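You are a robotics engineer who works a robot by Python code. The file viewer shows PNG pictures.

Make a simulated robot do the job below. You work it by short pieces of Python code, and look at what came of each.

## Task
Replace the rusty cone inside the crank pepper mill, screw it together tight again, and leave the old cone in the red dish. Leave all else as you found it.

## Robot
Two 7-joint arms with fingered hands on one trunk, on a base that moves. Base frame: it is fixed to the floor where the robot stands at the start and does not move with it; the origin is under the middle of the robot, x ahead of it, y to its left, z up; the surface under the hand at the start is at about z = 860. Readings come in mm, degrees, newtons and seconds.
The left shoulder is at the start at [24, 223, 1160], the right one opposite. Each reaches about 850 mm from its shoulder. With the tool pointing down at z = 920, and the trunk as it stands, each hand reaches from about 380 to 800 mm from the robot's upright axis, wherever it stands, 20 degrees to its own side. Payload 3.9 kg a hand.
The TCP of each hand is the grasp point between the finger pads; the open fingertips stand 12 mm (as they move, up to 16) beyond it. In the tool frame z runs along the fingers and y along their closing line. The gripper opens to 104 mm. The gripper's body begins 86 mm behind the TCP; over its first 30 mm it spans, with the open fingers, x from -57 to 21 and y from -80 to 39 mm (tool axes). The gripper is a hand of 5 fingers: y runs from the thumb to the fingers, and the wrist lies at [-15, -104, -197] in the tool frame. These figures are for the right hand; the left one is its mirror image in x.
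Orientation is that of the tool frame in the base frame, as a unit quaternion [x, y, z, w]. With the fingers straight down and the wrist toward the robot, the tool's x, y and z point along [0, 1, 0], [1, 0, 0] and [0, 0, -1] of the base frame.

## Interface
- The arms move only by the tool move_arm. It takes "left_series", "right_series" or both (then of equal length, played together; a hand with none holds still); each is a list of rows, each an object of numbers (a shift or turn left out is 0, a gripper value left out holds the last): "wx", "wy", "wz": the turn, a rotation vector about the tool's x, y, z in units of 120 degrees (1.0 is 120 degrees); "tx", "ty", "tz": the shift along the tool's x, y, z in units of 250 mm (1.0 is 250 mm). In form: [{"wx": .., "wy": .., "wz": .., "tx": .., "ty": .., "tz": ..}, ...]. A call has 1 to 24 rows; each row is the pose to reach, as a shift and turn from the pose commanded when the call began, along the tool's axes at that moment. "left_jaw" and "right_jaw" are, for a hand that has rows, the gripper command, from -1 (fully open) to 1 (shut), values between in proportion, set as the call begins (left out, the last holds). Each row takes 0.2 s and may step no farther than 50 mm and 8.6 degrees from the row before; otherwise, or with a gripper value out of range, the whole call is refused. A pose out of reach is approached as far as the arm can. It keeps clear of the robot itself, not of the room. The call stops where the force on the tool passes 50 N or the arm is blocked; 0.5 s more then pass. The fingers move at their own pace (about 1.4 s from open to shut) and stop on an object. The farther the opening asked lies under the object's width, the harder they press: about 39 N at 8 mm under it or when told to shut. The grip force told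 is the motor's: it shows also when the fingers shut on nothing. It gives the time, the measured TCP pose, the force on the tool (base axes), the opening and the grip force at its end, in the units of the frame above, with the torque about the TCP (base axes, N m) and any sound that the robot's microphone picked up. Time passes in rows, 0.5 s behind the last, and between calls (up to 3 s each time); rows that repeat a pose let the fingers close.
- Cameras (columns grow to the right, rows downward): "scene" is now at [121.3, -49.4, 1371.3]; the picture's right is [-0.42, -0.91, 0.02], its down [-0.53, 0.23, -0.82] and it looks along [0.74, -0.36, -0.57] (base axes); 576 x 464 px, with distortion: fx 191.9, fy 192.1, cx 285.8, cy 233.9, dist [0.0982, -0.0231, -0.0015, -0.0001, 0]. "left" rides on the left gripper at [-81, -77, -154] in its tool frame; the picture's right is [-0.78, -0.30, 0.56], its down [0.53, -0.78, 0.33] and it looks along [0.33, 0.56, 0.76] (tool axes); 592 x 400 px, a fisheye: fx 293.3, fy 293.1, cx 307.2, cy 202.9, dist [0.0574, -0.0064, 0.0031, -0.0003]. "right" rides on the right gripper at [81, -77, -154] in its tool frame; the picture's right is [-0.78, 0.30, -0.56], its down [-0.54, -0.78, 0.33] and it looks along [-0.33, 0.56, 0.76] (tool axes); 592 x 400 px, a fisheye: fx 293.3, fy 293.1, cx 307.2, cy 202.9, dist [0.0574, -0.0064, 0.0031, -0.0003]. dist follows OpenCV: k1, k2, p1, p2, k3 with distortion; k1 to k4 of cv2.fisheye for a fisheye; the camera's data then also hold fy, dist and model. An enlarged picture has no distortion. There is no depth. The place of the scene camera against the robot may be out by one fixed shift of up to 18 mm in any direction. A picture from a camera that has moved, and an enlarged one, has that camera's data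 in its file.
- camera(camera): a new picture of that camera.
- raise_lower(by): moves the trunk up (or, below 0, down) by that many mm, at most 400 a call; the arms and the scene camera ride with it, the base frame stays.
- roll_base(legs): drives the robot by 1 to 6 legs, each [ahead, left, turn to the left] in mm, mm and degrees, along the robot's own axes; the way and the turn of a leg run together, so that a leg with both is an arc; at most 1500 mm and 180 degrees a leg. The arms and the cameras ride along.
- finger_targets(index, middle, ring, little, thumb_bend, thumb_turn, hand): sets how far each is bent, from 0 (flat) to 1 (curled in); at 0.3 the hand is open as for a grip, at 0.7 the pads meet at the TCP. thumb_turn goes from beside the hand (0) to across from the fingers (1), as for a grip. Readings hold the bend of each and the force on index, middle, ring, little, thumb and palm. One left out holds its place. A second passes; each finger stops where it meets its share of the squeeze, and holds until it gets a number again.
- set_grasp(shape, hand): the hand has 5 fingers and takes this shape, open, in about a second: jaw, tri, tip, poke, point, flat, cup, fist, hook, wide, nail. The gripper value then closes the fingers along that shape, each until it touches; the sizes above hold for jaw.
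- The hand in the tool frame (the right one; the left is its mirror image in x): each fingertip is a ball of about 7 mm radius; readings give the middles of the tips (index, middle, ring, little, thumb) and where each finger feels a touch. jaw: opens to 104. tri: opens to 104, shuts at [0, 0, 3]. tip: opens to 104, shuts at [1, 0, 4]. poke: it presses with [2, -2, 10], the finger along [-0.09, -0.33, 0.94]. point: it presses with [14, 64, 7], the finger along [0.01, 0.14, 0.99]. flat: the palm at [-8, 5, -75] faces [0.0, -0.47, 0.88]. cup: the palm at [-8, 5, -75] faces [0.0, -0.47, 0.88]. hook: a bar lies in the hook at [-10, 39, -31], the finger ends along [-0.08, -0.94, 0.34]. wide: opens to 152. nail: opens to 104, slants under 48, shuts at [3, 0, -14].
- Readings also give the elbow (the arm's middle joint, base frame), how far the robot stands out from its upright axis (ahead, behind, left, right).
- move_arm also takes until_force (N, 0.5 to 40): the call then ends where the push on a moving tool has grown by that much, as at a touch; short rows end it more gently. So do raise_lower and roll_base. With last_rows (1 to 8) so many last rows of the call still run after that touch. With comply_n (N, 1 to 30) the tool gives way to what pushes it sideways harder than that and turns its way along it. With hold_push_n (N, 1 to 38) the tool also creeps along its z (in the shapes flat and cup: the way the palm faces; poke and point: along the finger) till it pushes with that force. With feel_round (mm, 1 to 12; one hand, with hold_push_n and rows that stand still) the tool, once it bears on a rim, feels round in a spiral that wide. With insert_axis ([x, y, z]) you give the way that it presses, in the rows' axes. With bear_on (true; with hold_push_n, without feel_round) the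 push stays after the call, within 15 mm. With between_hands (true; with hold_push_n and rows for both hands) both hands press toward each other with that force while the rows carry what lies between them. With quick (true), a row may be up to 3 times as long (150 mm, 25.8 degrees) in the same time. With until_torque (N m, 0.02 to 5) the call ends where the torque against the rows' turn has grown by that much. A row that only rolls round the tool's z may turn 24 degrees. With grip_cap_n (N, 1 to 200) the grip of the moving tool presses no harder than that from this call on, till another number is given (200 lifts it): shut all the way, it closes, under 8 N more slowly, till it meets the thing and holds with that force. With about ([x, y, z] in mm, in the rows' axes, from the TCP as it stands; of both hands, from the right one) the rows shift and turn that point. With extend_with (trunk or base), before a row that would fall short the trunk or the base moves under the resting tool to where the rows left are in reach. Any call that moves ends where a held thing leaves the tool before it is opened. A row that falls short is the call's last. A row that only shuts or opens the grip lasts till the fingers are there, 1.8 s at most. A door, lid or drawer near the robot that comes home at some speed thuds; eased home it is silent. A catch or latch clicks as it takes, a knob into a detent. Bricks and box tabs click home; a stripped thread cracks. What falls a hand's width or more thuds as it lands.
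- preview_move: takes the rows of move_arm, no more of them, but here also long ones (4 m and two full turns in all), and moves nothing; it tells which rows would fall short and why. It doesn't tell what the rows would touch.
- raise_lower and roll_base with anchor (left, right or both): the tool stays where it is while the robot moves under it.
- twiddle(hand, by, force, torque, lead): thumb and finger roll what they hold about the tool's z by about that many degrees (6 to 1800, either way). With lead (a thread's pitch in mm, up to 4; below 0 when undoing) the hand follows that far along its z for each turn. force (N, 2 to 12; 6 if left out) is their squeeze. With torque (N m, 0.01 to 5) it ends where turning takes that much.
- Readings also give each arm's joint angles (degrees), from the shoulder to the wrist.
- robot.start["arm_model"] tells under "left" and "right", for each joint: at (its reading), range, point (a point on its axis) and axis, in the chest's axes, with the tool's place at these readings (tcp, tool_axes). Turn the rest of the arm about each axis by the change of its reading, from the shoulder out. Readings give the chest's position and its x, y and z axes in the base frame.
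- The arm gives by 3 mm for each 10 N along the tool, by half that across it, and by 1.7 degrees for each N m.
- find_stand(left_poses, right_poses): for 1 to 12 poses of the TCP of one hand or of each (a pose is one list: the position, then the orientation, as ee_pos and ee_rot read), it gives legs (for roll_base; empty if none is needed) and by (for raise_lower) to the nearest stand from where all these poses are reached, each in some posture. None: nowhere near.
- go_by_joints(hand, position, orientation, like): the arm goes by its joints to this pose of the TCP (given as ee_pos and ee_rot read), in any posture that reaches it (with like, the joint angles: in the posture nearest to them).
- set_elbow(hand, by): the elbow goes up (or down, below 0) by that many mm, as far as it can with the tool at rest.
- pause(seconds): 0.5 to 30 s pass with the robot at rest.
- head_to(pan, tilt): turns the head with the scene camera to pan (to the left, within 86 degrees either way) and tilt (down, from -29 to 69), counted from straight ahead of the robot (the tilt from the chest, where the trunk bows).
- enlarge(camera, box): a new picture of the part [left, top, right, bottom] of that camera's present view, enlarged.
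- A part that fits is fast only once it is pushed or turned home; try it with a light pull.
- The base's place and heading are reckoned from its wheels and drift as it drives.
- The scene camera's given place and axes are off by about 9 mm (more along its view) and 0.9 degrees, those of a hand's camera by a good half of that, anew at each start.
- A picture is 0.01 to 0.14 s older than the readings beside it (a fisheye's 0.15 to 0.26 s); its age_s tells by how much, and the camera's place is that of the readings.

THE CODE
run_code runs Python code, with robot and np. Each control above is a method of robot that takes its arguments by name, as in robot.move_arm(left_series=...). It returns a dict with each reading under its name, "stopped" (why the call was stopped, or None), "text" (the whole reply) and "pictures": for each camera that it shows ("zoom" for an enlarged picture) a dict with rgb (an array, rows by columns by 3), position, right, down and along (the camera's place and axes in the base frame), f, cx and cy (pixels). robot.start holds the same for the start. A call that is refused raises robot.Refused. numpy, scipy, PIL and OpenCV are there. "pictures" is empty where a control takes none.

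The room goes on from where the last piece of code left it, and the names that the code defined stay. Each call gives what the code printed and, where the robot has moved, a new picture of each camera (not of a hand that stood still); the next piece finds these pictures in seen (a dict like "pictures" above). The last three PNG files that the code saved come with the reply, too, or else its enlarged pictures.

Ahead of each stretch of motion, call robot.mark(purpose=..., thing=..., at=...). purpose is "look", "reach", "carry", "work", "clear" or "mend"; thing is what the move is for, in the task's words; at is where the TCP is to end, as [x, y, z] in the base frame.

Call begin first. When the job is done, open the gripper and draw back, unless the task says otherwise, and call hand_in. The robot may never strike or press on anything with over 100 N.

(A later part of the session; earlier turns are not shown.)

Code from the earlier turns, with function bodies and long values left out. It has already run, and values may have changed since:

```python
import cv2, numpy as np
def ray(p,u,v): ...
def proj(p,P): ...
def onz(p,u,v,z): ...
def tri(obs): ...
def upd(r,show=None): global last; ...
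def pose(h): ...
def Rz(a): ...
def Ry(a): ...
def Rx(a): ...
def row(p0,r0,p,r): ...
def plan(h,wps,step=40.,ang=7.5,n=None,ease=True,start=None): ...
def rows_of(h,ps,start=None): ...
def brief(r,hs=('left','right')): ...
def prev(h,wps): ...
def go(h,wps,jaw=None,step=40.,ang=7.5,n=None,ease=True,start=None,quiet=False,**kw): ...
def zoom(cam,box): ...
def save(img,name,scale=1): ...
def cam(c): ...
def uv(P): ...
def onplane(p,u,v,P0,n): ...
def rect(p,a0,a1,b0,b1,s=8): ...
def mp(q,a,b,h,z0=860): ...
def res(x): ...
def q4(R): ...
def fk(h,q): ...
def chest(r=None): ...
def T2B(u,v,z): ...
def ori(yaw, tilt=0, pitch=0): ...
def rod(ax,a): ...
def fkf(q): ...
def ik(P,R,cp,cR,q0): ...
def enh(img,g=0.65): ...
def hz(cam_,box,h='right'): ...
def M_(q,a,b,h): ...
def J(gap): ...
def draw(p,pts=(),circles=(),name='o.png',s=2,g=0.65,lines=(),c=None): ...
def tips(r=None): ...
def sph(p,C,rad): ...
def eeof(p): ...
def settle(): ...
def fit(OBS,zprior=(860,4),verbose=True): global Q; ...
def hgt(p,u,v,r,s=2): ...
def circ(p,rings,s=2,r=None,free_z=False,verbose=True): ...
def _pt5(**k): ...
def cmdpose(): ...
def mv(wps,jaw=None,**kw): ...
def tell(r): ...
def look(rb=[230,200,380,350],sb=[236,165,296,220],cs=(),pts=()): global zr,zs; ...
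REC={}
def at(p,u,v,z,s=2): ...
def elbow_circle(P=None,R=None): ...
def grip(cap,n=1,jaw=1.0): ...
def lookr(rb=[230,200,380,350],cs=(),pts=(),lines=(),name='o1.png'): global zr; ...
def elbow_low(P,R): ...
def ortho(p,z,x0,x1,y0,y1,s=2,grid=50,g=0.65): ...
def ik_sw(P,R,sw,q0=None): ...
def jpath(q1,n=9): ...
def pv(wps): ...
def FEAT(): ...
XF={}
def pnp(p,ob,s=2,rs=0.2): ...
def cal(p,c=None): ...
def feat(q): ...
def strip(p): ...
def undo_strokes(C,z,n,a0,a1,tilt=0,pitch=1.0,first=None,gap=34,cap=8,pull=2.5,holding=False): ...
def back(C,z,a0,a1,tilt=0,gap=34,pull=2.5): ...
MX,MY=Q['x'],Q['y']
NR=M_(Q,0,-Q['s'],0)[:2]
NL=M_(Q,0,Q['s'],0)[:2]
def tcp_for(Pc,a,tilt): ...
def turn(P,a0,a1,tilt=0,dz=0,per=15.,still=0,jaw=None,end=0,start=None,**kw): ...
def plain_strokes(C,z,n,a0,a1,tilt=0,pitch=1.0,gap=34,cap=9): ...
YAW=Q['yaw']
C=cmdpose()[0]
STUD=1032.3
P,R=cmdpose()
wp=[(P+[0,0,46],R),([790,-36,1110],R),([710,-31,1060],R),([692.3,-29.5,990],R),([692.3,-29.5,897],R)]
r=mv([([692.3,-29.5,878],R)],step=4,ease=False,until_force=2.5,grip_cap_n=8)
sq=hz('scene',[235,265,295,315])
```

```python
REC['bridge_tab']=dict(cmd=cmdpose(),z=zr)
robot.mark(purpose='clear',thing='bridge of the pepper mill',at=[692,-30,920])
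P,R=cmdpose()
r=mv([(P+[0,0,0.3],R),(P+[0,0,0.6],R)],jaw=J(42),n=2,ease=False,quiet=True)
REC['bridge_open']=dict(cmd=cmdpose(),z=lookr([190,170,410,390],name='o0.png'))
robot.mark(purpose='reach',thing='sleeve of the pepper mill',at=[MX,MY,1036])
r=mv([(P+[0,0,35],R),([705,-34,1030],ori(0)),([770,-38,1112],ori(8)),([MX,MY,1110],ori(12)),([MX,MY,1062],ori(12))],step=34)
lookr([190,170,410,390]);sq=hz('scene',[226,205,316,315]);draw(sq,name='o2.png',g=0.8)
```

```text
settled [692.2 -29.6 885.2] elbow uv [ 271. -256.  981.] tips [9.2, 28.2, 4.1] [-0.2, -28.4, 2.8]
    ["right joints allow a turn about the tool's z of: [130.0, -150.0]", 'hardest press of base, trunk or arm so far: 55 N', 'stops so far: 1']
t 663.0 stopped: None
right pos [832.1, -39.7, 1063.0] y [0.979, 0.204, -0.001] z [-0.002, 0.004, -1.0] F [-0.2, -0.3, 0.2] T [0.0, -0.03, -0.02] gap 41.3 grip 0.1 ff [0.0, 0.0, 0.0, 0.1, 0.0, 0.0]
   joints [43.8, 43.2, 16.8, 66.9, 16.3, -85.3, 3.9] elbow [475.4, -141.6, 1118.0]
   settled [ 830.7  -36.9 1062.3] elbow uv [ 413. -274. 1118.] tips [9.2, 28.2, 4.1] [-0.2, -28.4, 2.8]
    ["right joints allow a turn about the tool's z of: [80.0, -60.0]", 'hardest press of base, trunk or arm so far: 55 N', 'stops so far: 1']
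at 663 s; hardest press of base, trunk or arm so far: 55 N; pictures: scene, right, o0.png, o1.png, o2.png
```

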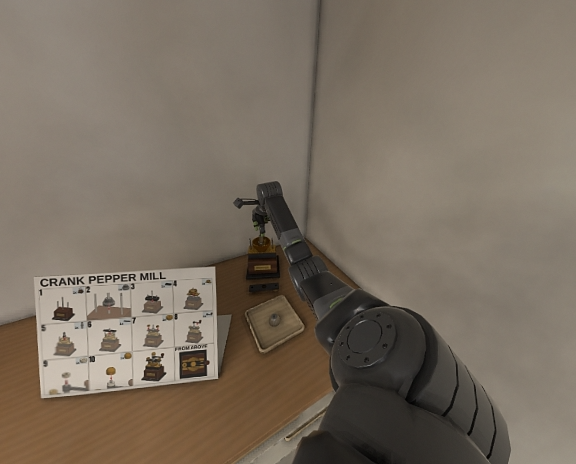

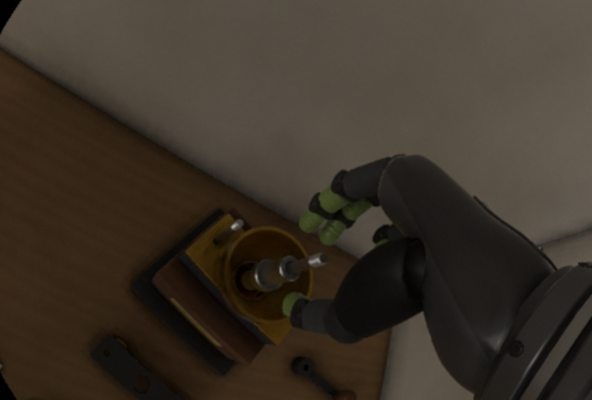

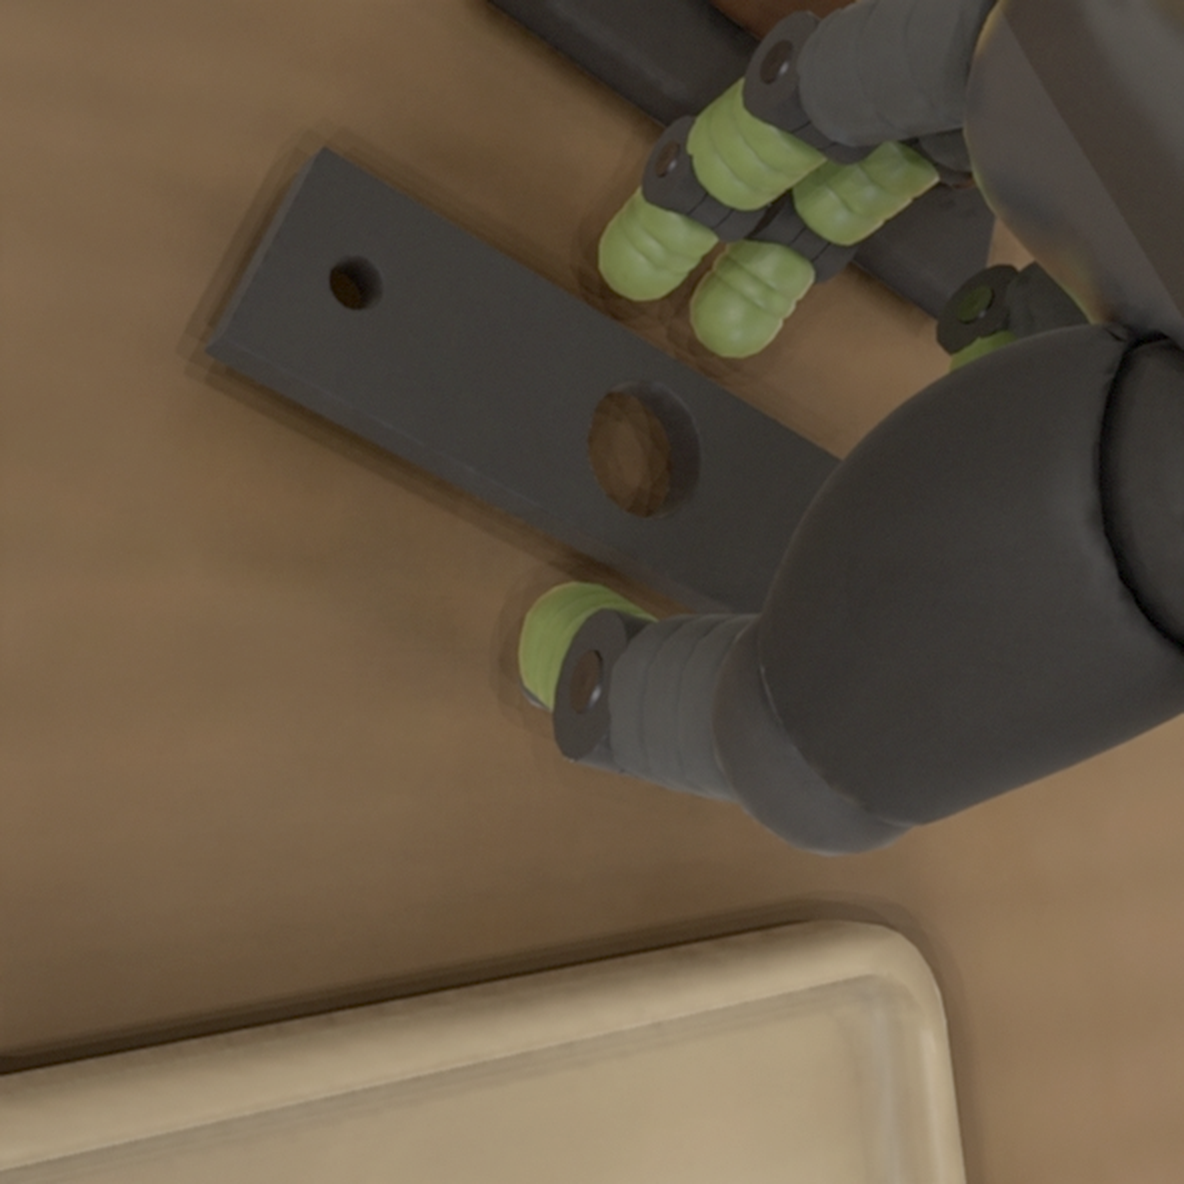

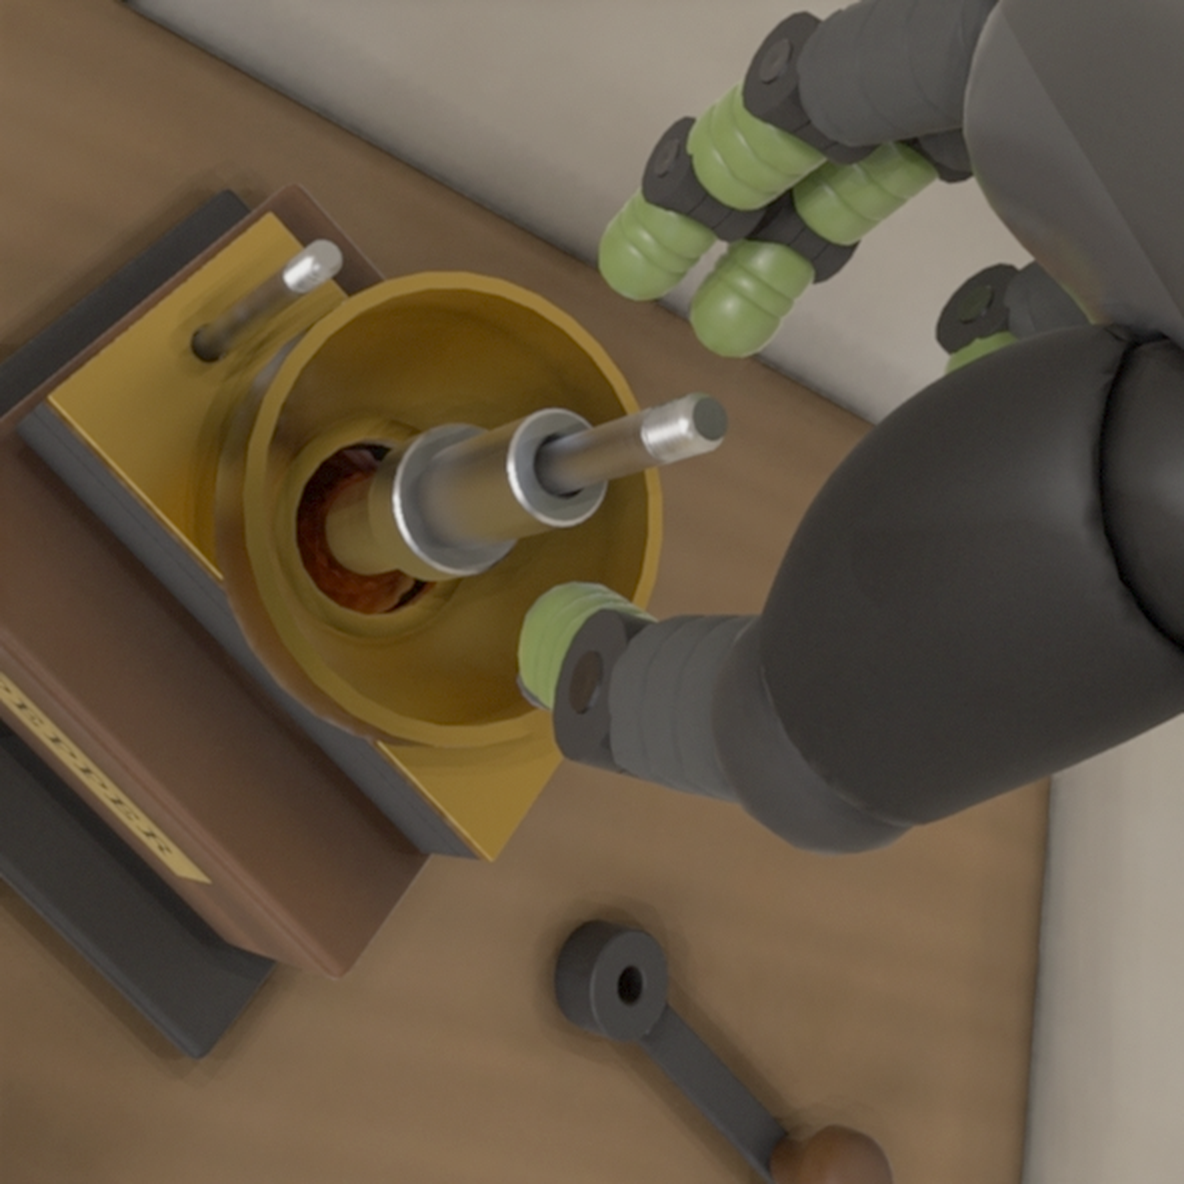

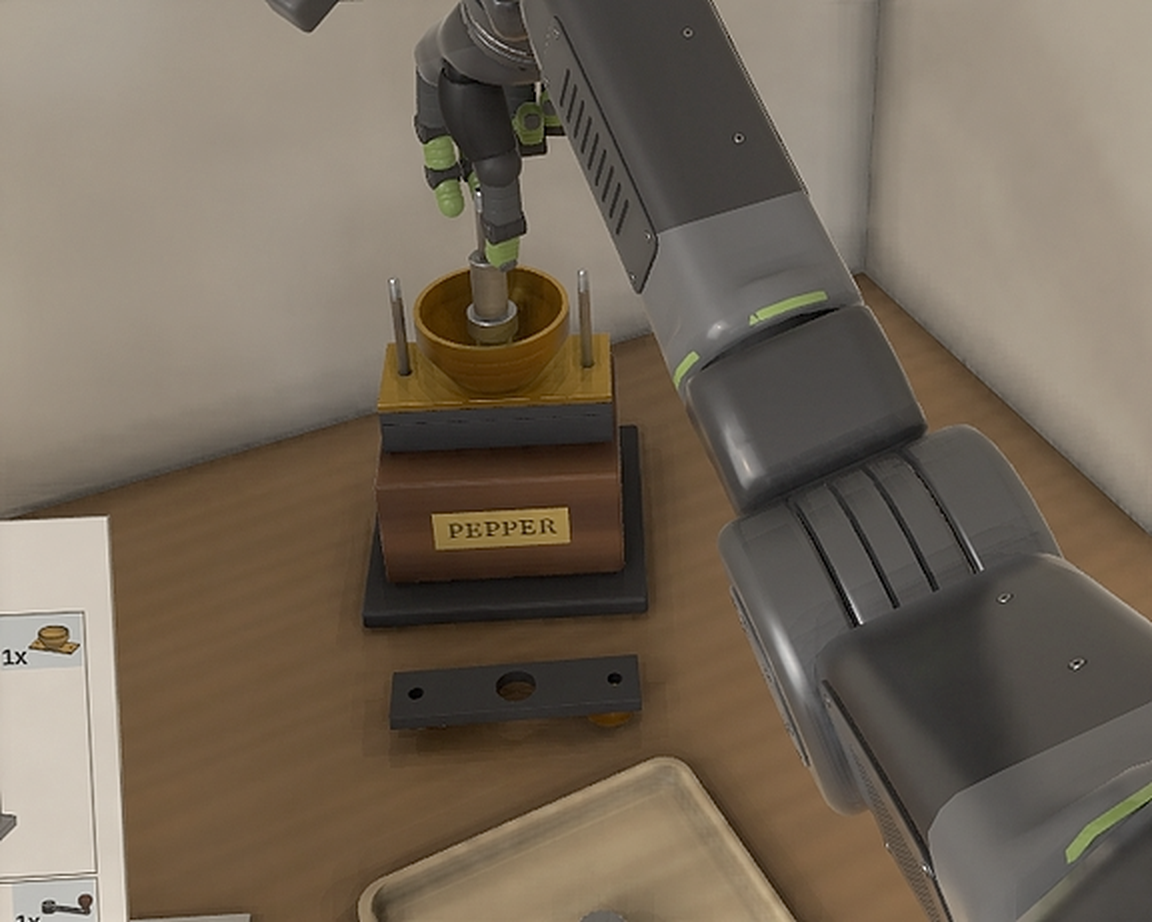

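```python
P,R=pnp(zr,dict(rod=(708,419),sL=(326,258),h1FL=(48,399),h1FR=(492,861),h1BL=(270,212),b1FR=(339,980),b1BL=(296,182),p1FR=(200,1060),p1BL=(228,188),l1R=(212,883)))
for z in (1042,1044): circ(zr,[(z,[(507,462),(555,408),(606,475),(565,528),(522,505),(520,422)])])
circ(zr,[(1013,[(246,490),(440,271),(662,510),(440,746),(300,660),(290,345),(590,335)]),(1013,[(268,490),(440,287),(646,510),(440,725)])])
r=mv([([MX,MY,1036.5],ori(12))],jaw=J(28),step=9)
r=grip(8)
REC['sleeve_on']=dict(cmd=cmdpose(),z=lookr([190,170,410,390]))
```

```text
visual TCP [ 832.   -38.9 1066.8] shift [ 1.3 -2.   4.5] rot [-0.11, 0.12, 0.02] res [ 0.3 -0.3  0.3 -0.4 -0.3 -0.1 -0.2  0.2 -0.4  0.8  0.5  0.7  0.7 -0.5  0.5  0.   0.1  0.2  0.1 -0.1]
centre [831.7 -38.1] r [9.1] dz 0.0 rms 0.15 in tool [-1.4  0.7 20.3]
centre [830.7 -37.3] r [9.] dz 0.0 rms 0.15 in tool [-0.5 -0.1 18.3]
centre [831.7 -37.9] r [40.1 36.7] dz 0.0 rms 0.34 in tool [-1.4  0.7 49.3]
t 664.1 stopped: None
right pos [831.5, -37.7, 1035.8] y [0.979, 0.204, 0.0] z [-0.0, 0.003, -1.0] F [0.1, 0.9, -0.3] T [-0.01, 0.02, 0.03] gap 27.5 grip 0.1 ff [0.0, 0.1, 0.1, 0.0, 0.0, 0.1]
   joints [40.9, 42.1, 17.7, 66.1, 16.2, -82.0, 4.1] elbow [468.2, -145.3, 1109.8]
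   settled [ 833.5  -37.6 1036.7] elbow uv [ 405. -276. 1110.] tips [8.1, 20.8, 3.9] [-0.7, -22.1, 3.8]
    ["right joints allow a turn about the tool's z of: [80.0, -60.0]", 'hardest press of base, trunk or arm so far: 55 N', 'stops so far: 1']
t 665.7 stopped: None
right pos [832.5, -38.3, 1036.6] y [0.979, 0.204, -0.001] z [-0.002, 0.001, -1.0] F [-0.4, 0.3, 0.6] T [0.02, 0.0, -0.02] gap 10.0 grip 5.8 ff [2.6, 2.8, 0.1, 0.0, 5.3, 0.0]
   joints [40.7, 42.1, 17.8, 66.3, 16.3, -82.0, 4.1] elbow [465.1, -147.2, 1109.6]
   settled [ 832.3  -37.2 1034.3] tips [9.2, 9.7, 3.5] [0.9, -13.6, 2.6]
    ["right joints allow a turn about the tool's z of: [80.0, -60.0]", 'hardest press of base, trunk or arm so far: 55 N', 'stops so far: 1']
    touch [[4.6, 7.4, 3.5], [-7.2, 7.4, 4.0], None, None, [-2.0, -9.5, 2.6]] tips [[9.2, 9.7, 3.5], [-8.5, 12.2, 4.5], [-25.0, -6.6, -59.9], [-35.7, -7.0, -65.9], [0.9, -13.6, 2.6]]
at 666 s; hardest press of base, trunk or arm so far: 55 N; pictures: scene, right, o1.png
```

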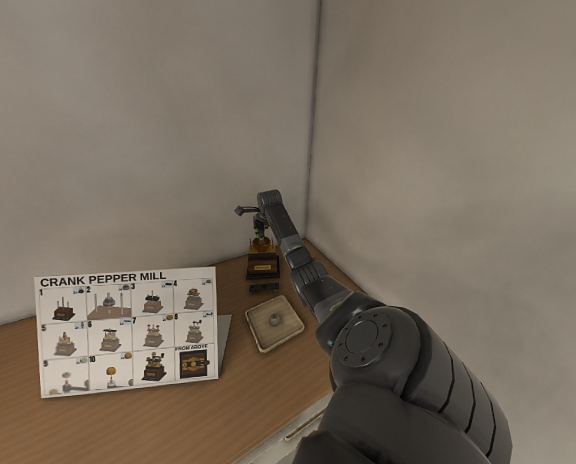

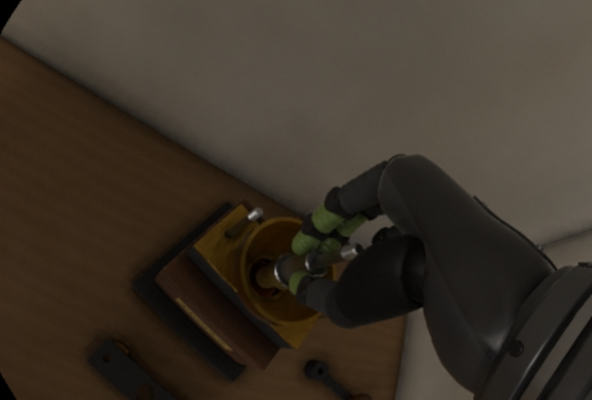

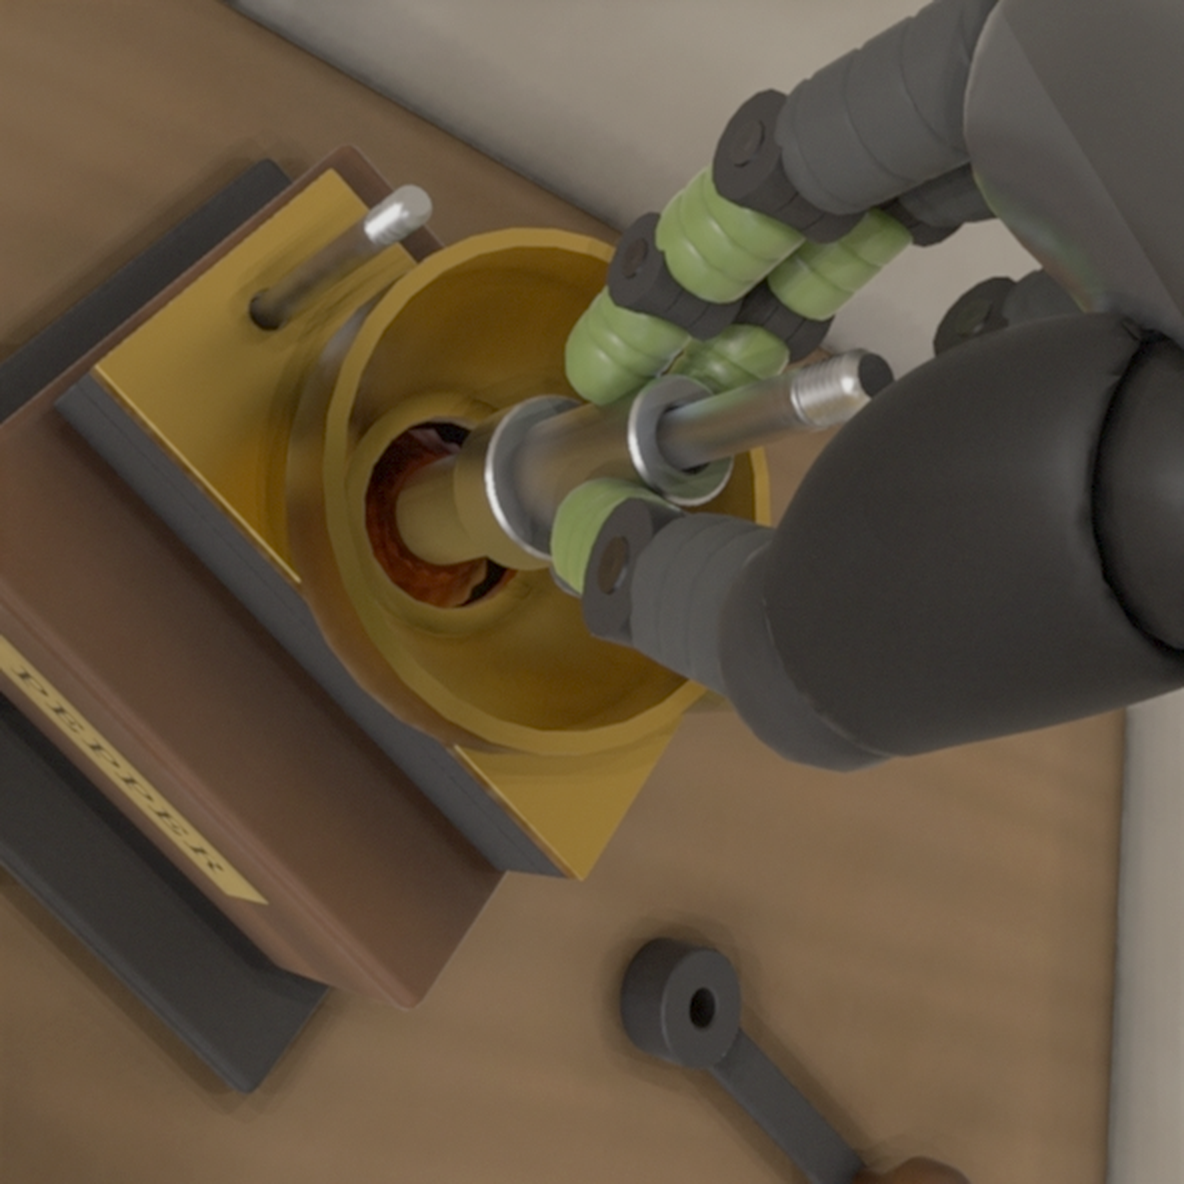

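```python
robot.mark(purpose='carry',thing='sleeve of the pepper mill',at=[672,-125,927])
P,R=cmdpose()
r=mv([(P+[0,0,124],R)],step=10,until_force=6,grip_cap_n=9)
lookr([190,170,410,390]);sq=hz('scene',[231,180,301,260]);draw(sq,name='o2.png',g=0.8)
```

```text
t 671.0 stopped: None
right pos [830.8, -38.3, 1158.2] y [0.979, 0.205, 0.0] z [0.0, 0.0, -1.0] F [-0.4, 0.8, -1.9] T [-0.01, 0.01, 0.02] gap 10.1 grip 9.0 ff [3.1, 5.3, 0.0, 0.0, 7.3, 0.0]
   joints [58.5, 46.1, 10.5, 64.5, 14.8, -94.4, 2.5] elbow [498.2, -130.9, 1172.6]
   settled [ 832.6  -37.6 1159.2] elbow uv [ 438. -271. 1173.] tips [8.8, 7.8, 4.7] [0.9, -13.6, 2.6]
    ["right joints allow a turn about the tool's z of: [80.0, -50.0]", 'hardest press of base, trunk or arm so far: 55 N', 'stops so far: 1']
at 671 s; hardest press of base, trunk or arm so far: 55 N; pictures: scene, right, o1.png, o2.png
```

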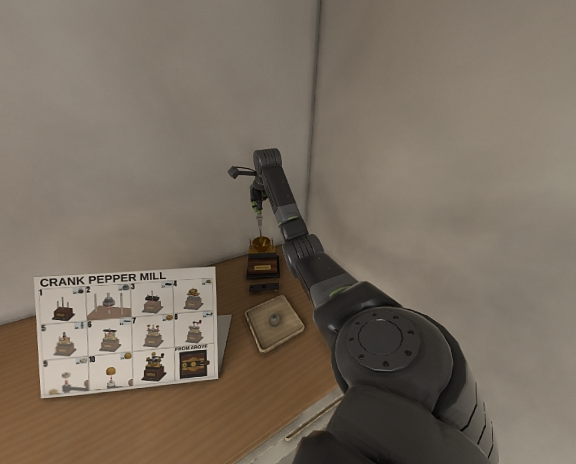

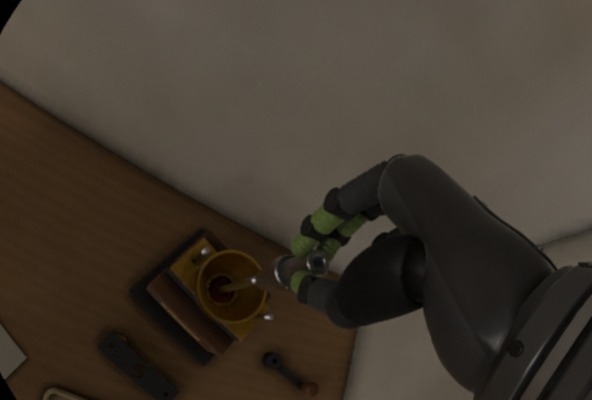

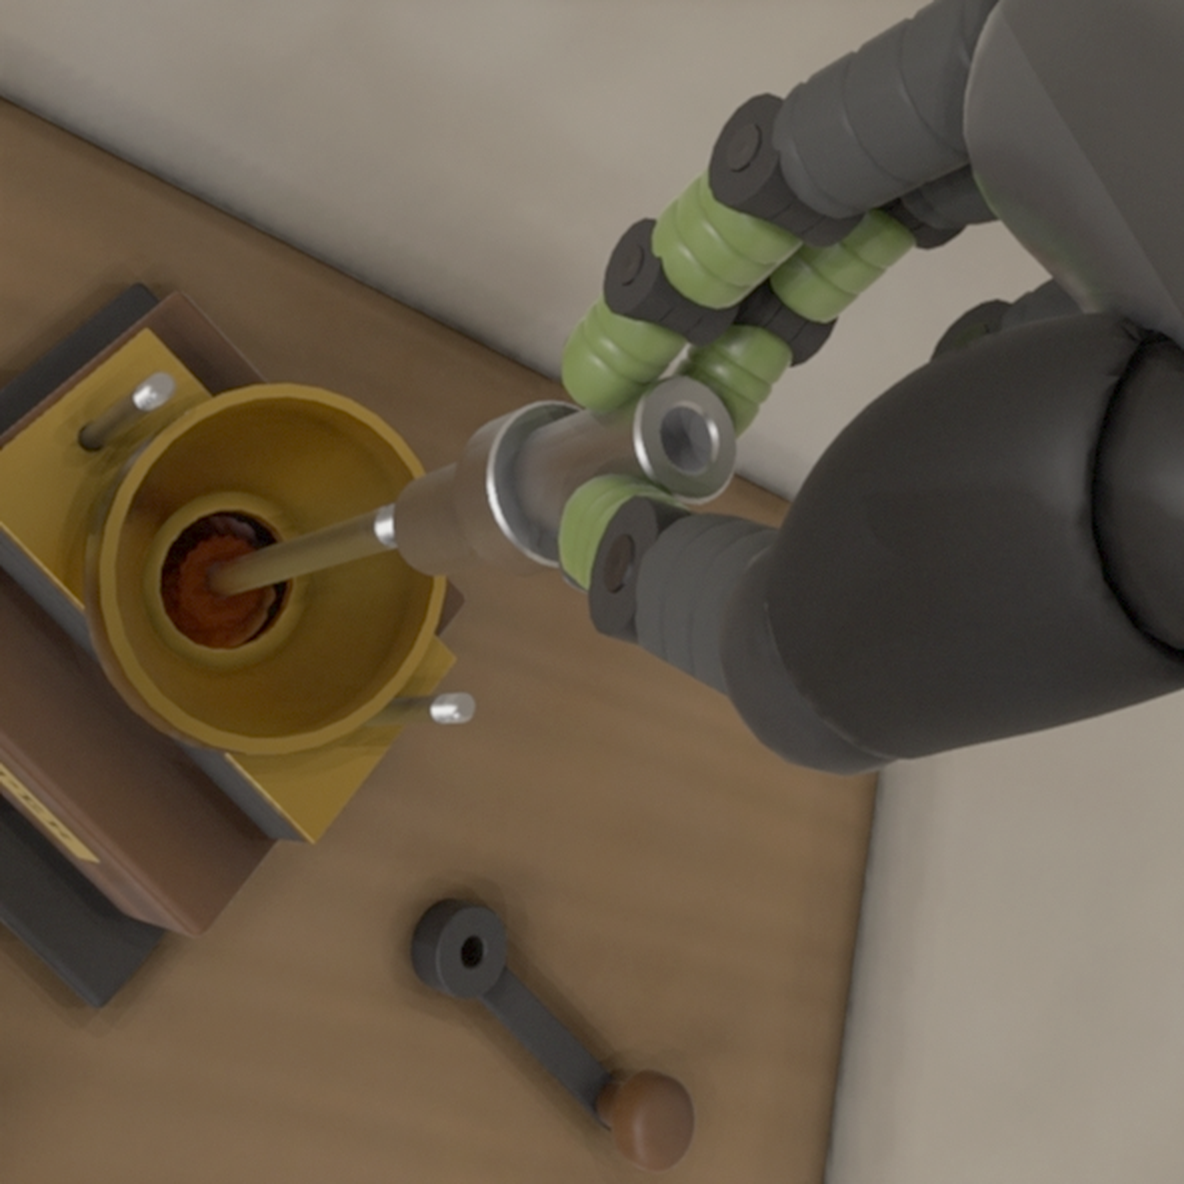

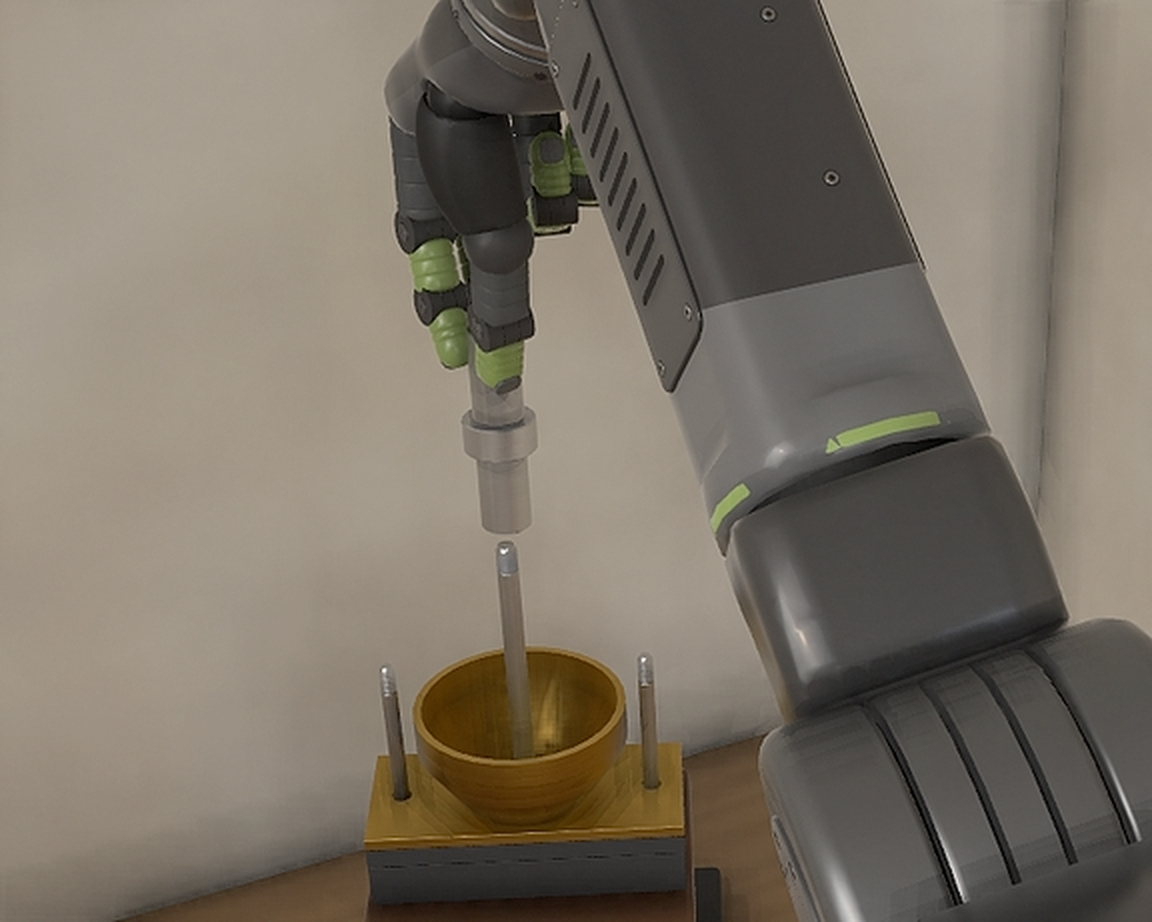

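```python
REC['sleeve_hover']=dict(cmd=cmdpose(),z=zr,s=sq)
print('sleeve bottom',hgt(sq,507,534,9),'rod top',hgt(sq,505,544,0))
P,R=cmdpose()
wp=[([790,-60,1163],R),([690,-115,1100],R),([672,-125,1030],R),([672,-125,940],R)]
pv(wp)
r=mv(wp,step=26,grip_cap_n=9)
assert r['stopped'] is None
r=mv([([672,-125,920],R)],step=4,ease=False,until_force=2.5,grip_cap_n=8)
lookr([190,170,410,390]);sq=hz('scene',[250,245,320,315]);draw(sq,name='o2.png',g=0.8)
```

```text
sleeve bottom (np.float64(1090.2), -1.9) rod top (np.float64(1081.1), -0.1)
every row is in reach
t 674.4 stopped: None
right pos [670.2, -125.6, 939.2] y [0.979, 0.205, -0.003] z [-0.003, 0.003, -1.0] F [-0.7, 0.1, -0.8] T [0.01, 0.01, -0.04] gap 9.1 grip 9.6 ff [2.8, 6.2, 0.0, 0.1, 7.8, 0.0]
   joints [3.2, 23.8, 46.2, 106.2, 18.0, -87.8, -1.4] elbow [317.6, -202.7, 981.7]
   settled [ 672.9 -125.4  938.9] elbow uv [ 244. -287.  982.] tips [8.8, 7.8, 4.7] [0.9, -13.6, 2.6]
    ["right joints allow a turn about the tool's z of: [200.0, -190.0]", 'hardest press of base, trunk or arm so far: 55 N', 'stops so far: 1']
t 675.9 stopped: stopped in row 5 (right hand): the force on the tool changed by as much as was asked; the commanded pose now lies on the row's line, as far along as the tool got
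right pos [671.4, -125.0, 929.6] y [0.979, 0.205, -0.003] z [-0.003, 0.003, -1.0] F [0.5, 0.8, 0.3] T [-0.01, 0.05, 0.01] gap 10.6 grip 8.2 ff [2.9, 5.9, 0.0, 0.0, 7.6, 0.0]
   joints [2.7, 23.1, 46.1, 105.5, 17.9, -86.3, -1.6] elbow [311.7, -201.4, 978.1]
   settled [ 671.8 -125.6  930.4] elbow uv [ 239. -284.  978.] tips [8.8, 7.8, 4.7] [0.7, -14.1, 2.1]
    ["right joints allow a turn about the tool's z of: [200.0, -190.0]", 'hardest press of base, trunk or arm so far: 55 N', 'stops so far: 1', "stopped in row 5 (right hand): the force on the tool changed by as much as was asked; the commanded pose now lies on the row's line, as far along as the tool got"]
at 676 s; hardest press of base, trunk or arm so far: 55 N; pictures: scene, right, o1.png, o2.png
```

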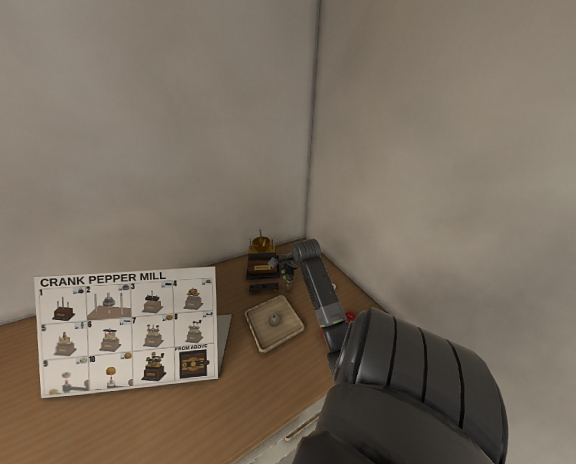

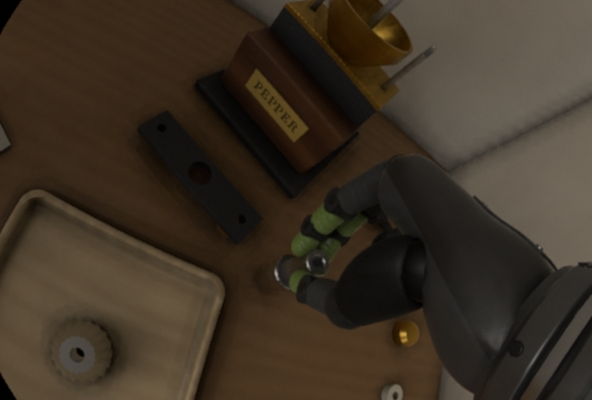

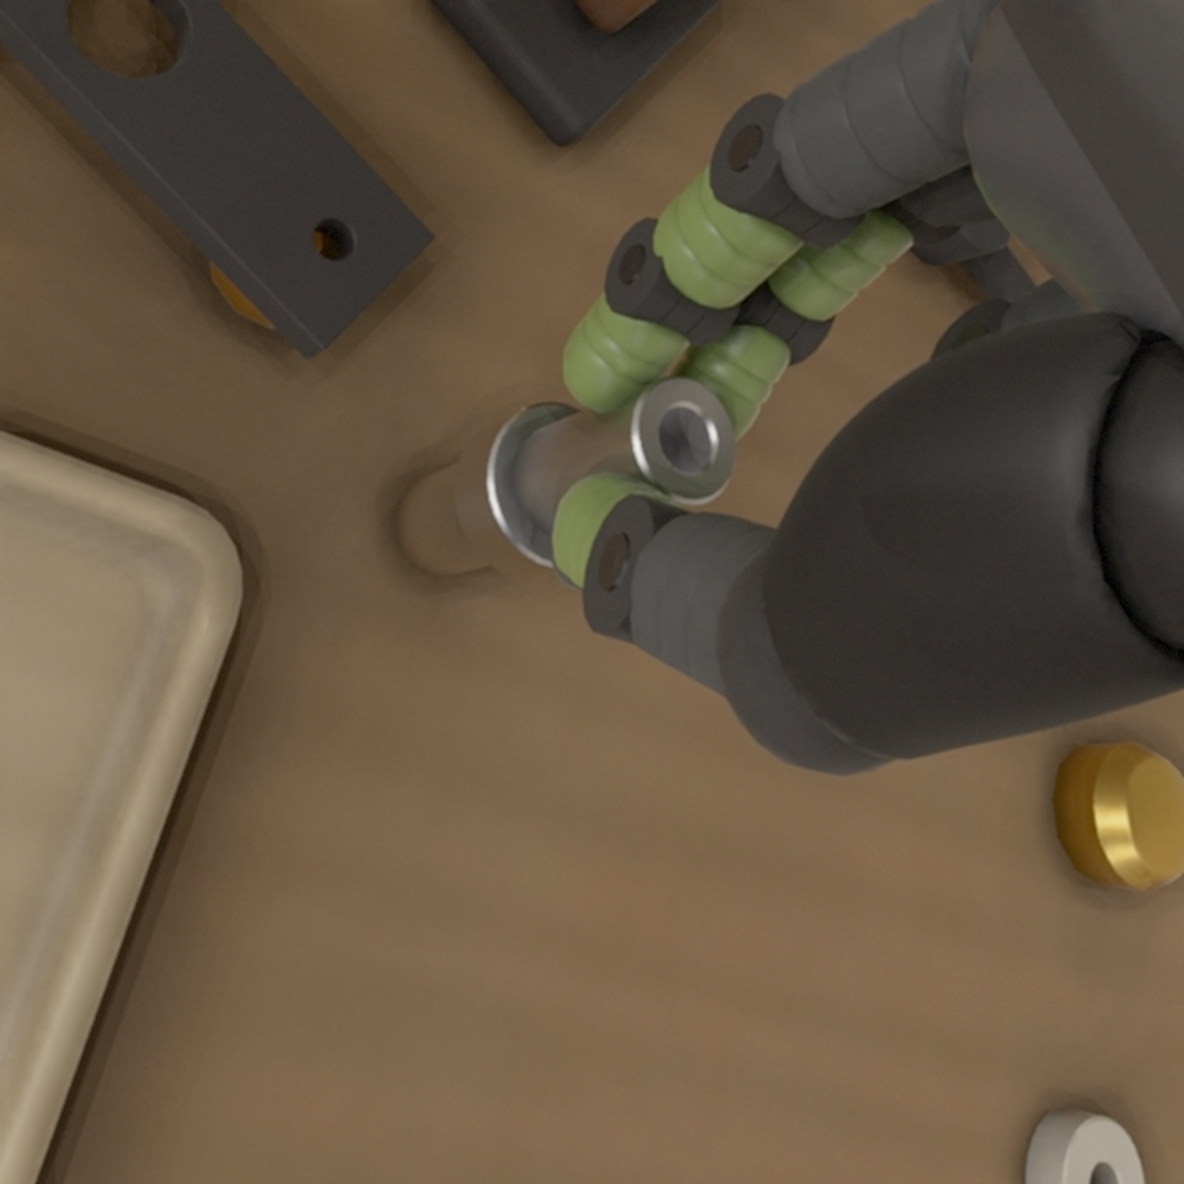

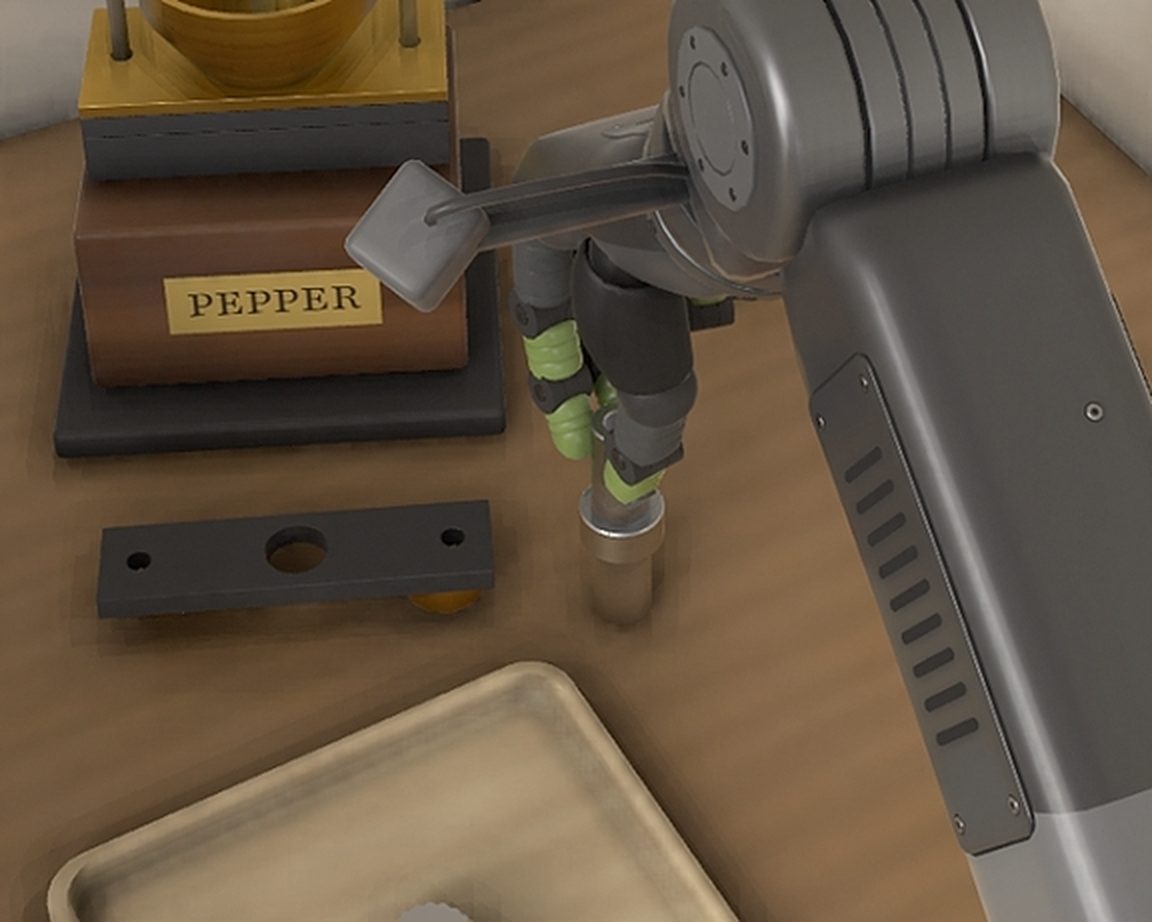

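```python
REC['sleeve_tab']=dict(cmd=cmdpose(),z=zr)
robot.mark(purpose='clear',thing='sleeve of the pepper mill',at=[672,-125,970])
P,R=cmdpose()
r=mv([(P+[0,0,0.2],R),(P+[0,0,0.4],R)],jaw=J(36),n=2,ease=False,quiet=True)
REC['sleeve_open']=dict(cmd=cmdpose(),z=lookr([190,170,410,390],name='o0.png'))
robot.mark(purpose='reach',thing='hopper of the pepper mill',at=[MX,MY,1011])
RH=ori(YAW,10)
r=mv([(P+[0,0,40],R),([700,-105,1060],ori(5,4)),([780,-55,1118],RH),([MX,MY,1112],RH)],step=32)
r=mv([tcp_for([MX,MY,1036],YAW,10)],jaw=J(94),step=14)
```

```text
settled [ 671.6 -125.3  930.9] elbow uv [ 239. -284.  978.] tips [9.9, 25.2, 4.1] [0.4, -26.2, 3.0]
    ["right joints allow a turn about the tool's z of: [200.0, -190.0]", 'hardest press of base, trunk or arm so far: 55 N', 'stops so far: 1']
t 680.4 stopped: None
right pos [832.1, -37.7, 1111.7] y [0.993, -0.118, 0.001] z [0.021, 0.171, -0.985] F [0.9, -0.6, -0.8] T [0.0, -0.02, -0.02] gap 36.0 grip 0.1 ff [0.0, 0.0, 0.0, 0.1, 0.0, 0.1]
   joints [49.3, 40.2, 20.8, 70.3, 6.0, -91.6, 20.3] elbow [480.2, -120.2, 1127.3]
   settled [ 832.1  -38.  1111.4] elbow uv [ 424. -255. 1127.] tips [9.9, 25.2, 4.1] [0.4, -26.2, 3.0]
    ["right joints allow a turn about the tool's z of: [70.0, -80.0]", 'hardest press of base, trunk or arm so far: 55 N', 'stops so far: 1']
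t 682.2 stopped: None
right pos [831.6, -39.2, 1036.3] y [0.993, -0.118, -0.0] z [0.02, 0.172, -0.985] F [0.1, -0.3, 0.7] T [-0.01, -0.03, 0.02] gap 95.6 grip 0.1 ff [0.0, 0.1, 0.1, 0.0, 0.0, 0.0]
   joints [39.9, 37.1, 24.9, 70.1, 6.7, -83.3, 21.1] elbow [456.5, -127.4, 1089.0]
   settled [ 831.6  -38.7 1035.8] elbow uv [ 399. -255. 1089.] tips [8.7, 54.0, 3.8] [-0.4, -54.7, 2.8]
    ["right joints allow a turn about the tool's z of: [70.0, -80.0]", 'hardest press of base, trunk or arm so far: 55 N', 'stops so far: 1']
at 682 s; hardest press of base, trunk or arm so far: 55 N; pictures: scene, right, o0.png
```

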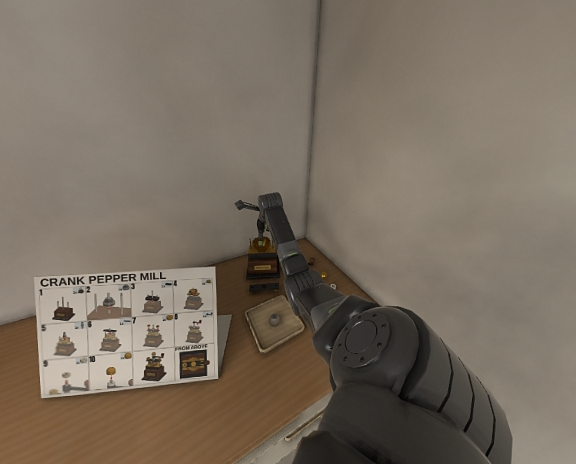

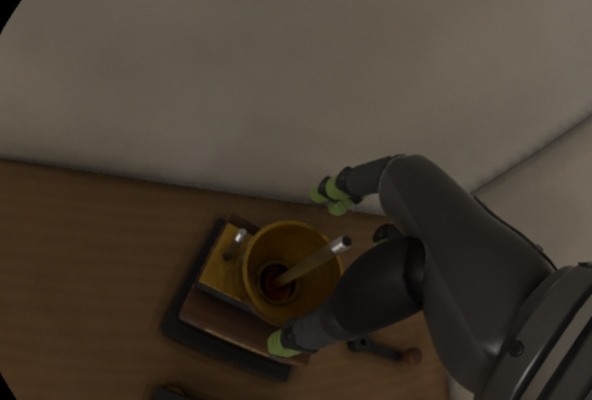

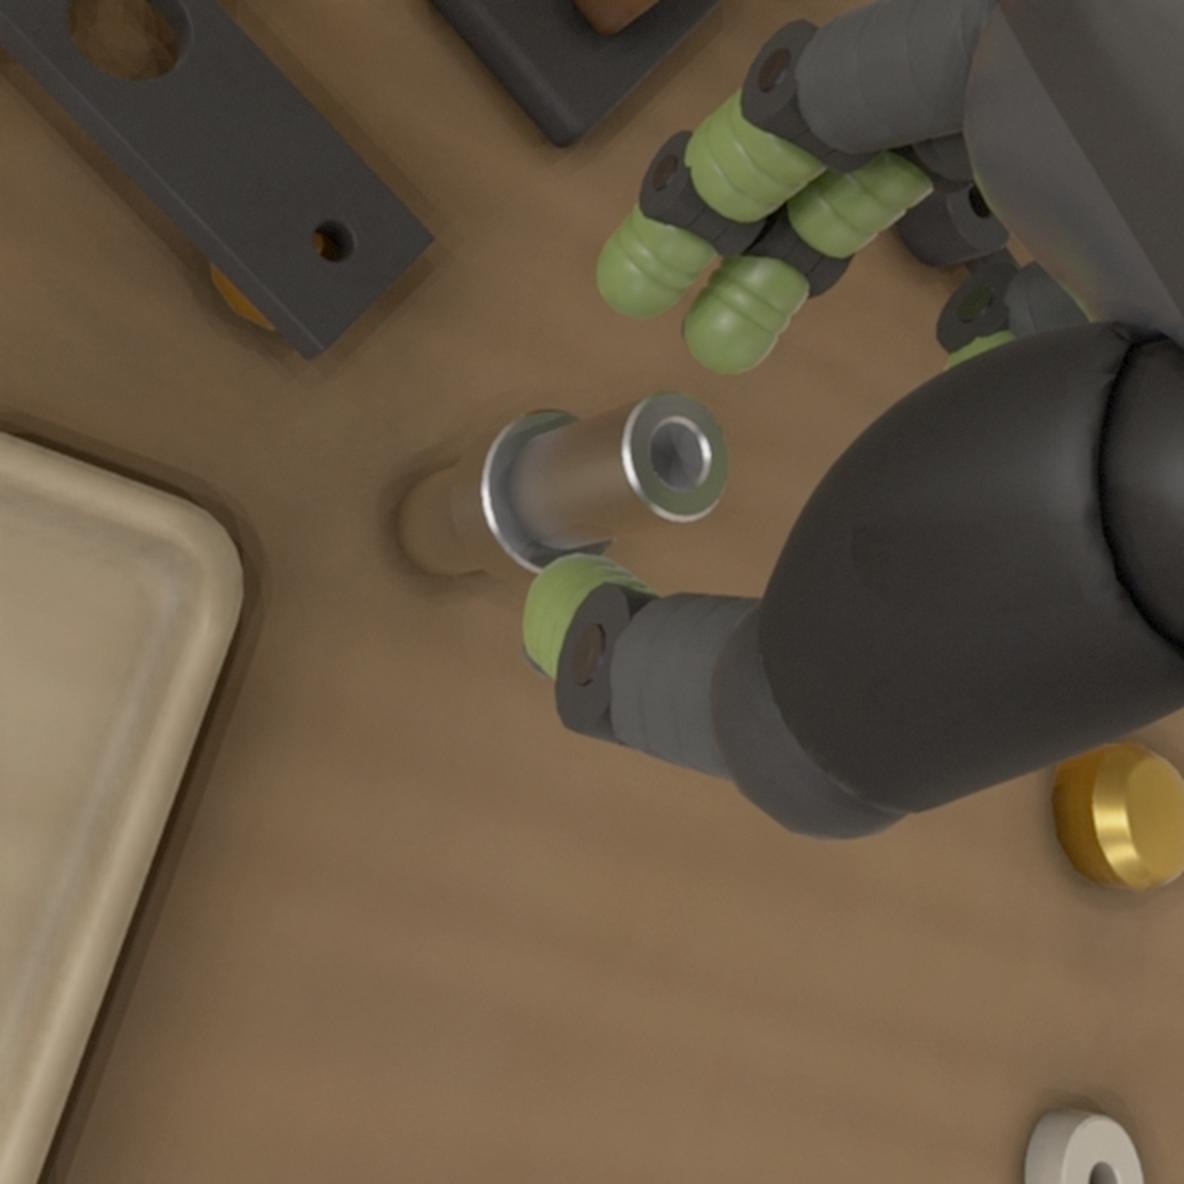

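```python
lookr([160,140,420,400]);sq=hz('scene',[226,205,316,315]);draw(sq,name='o2.png',g=0.8);print(settle()[0],cmdpose()[0])
```

```text
[ 831.6  -38.7 1035.8] [ 831.3  -38.  1035.8]
at 682 s; hardest press of base, trunk or arm so far: 55 N; pictures: scene, o1.png, o2.png
```

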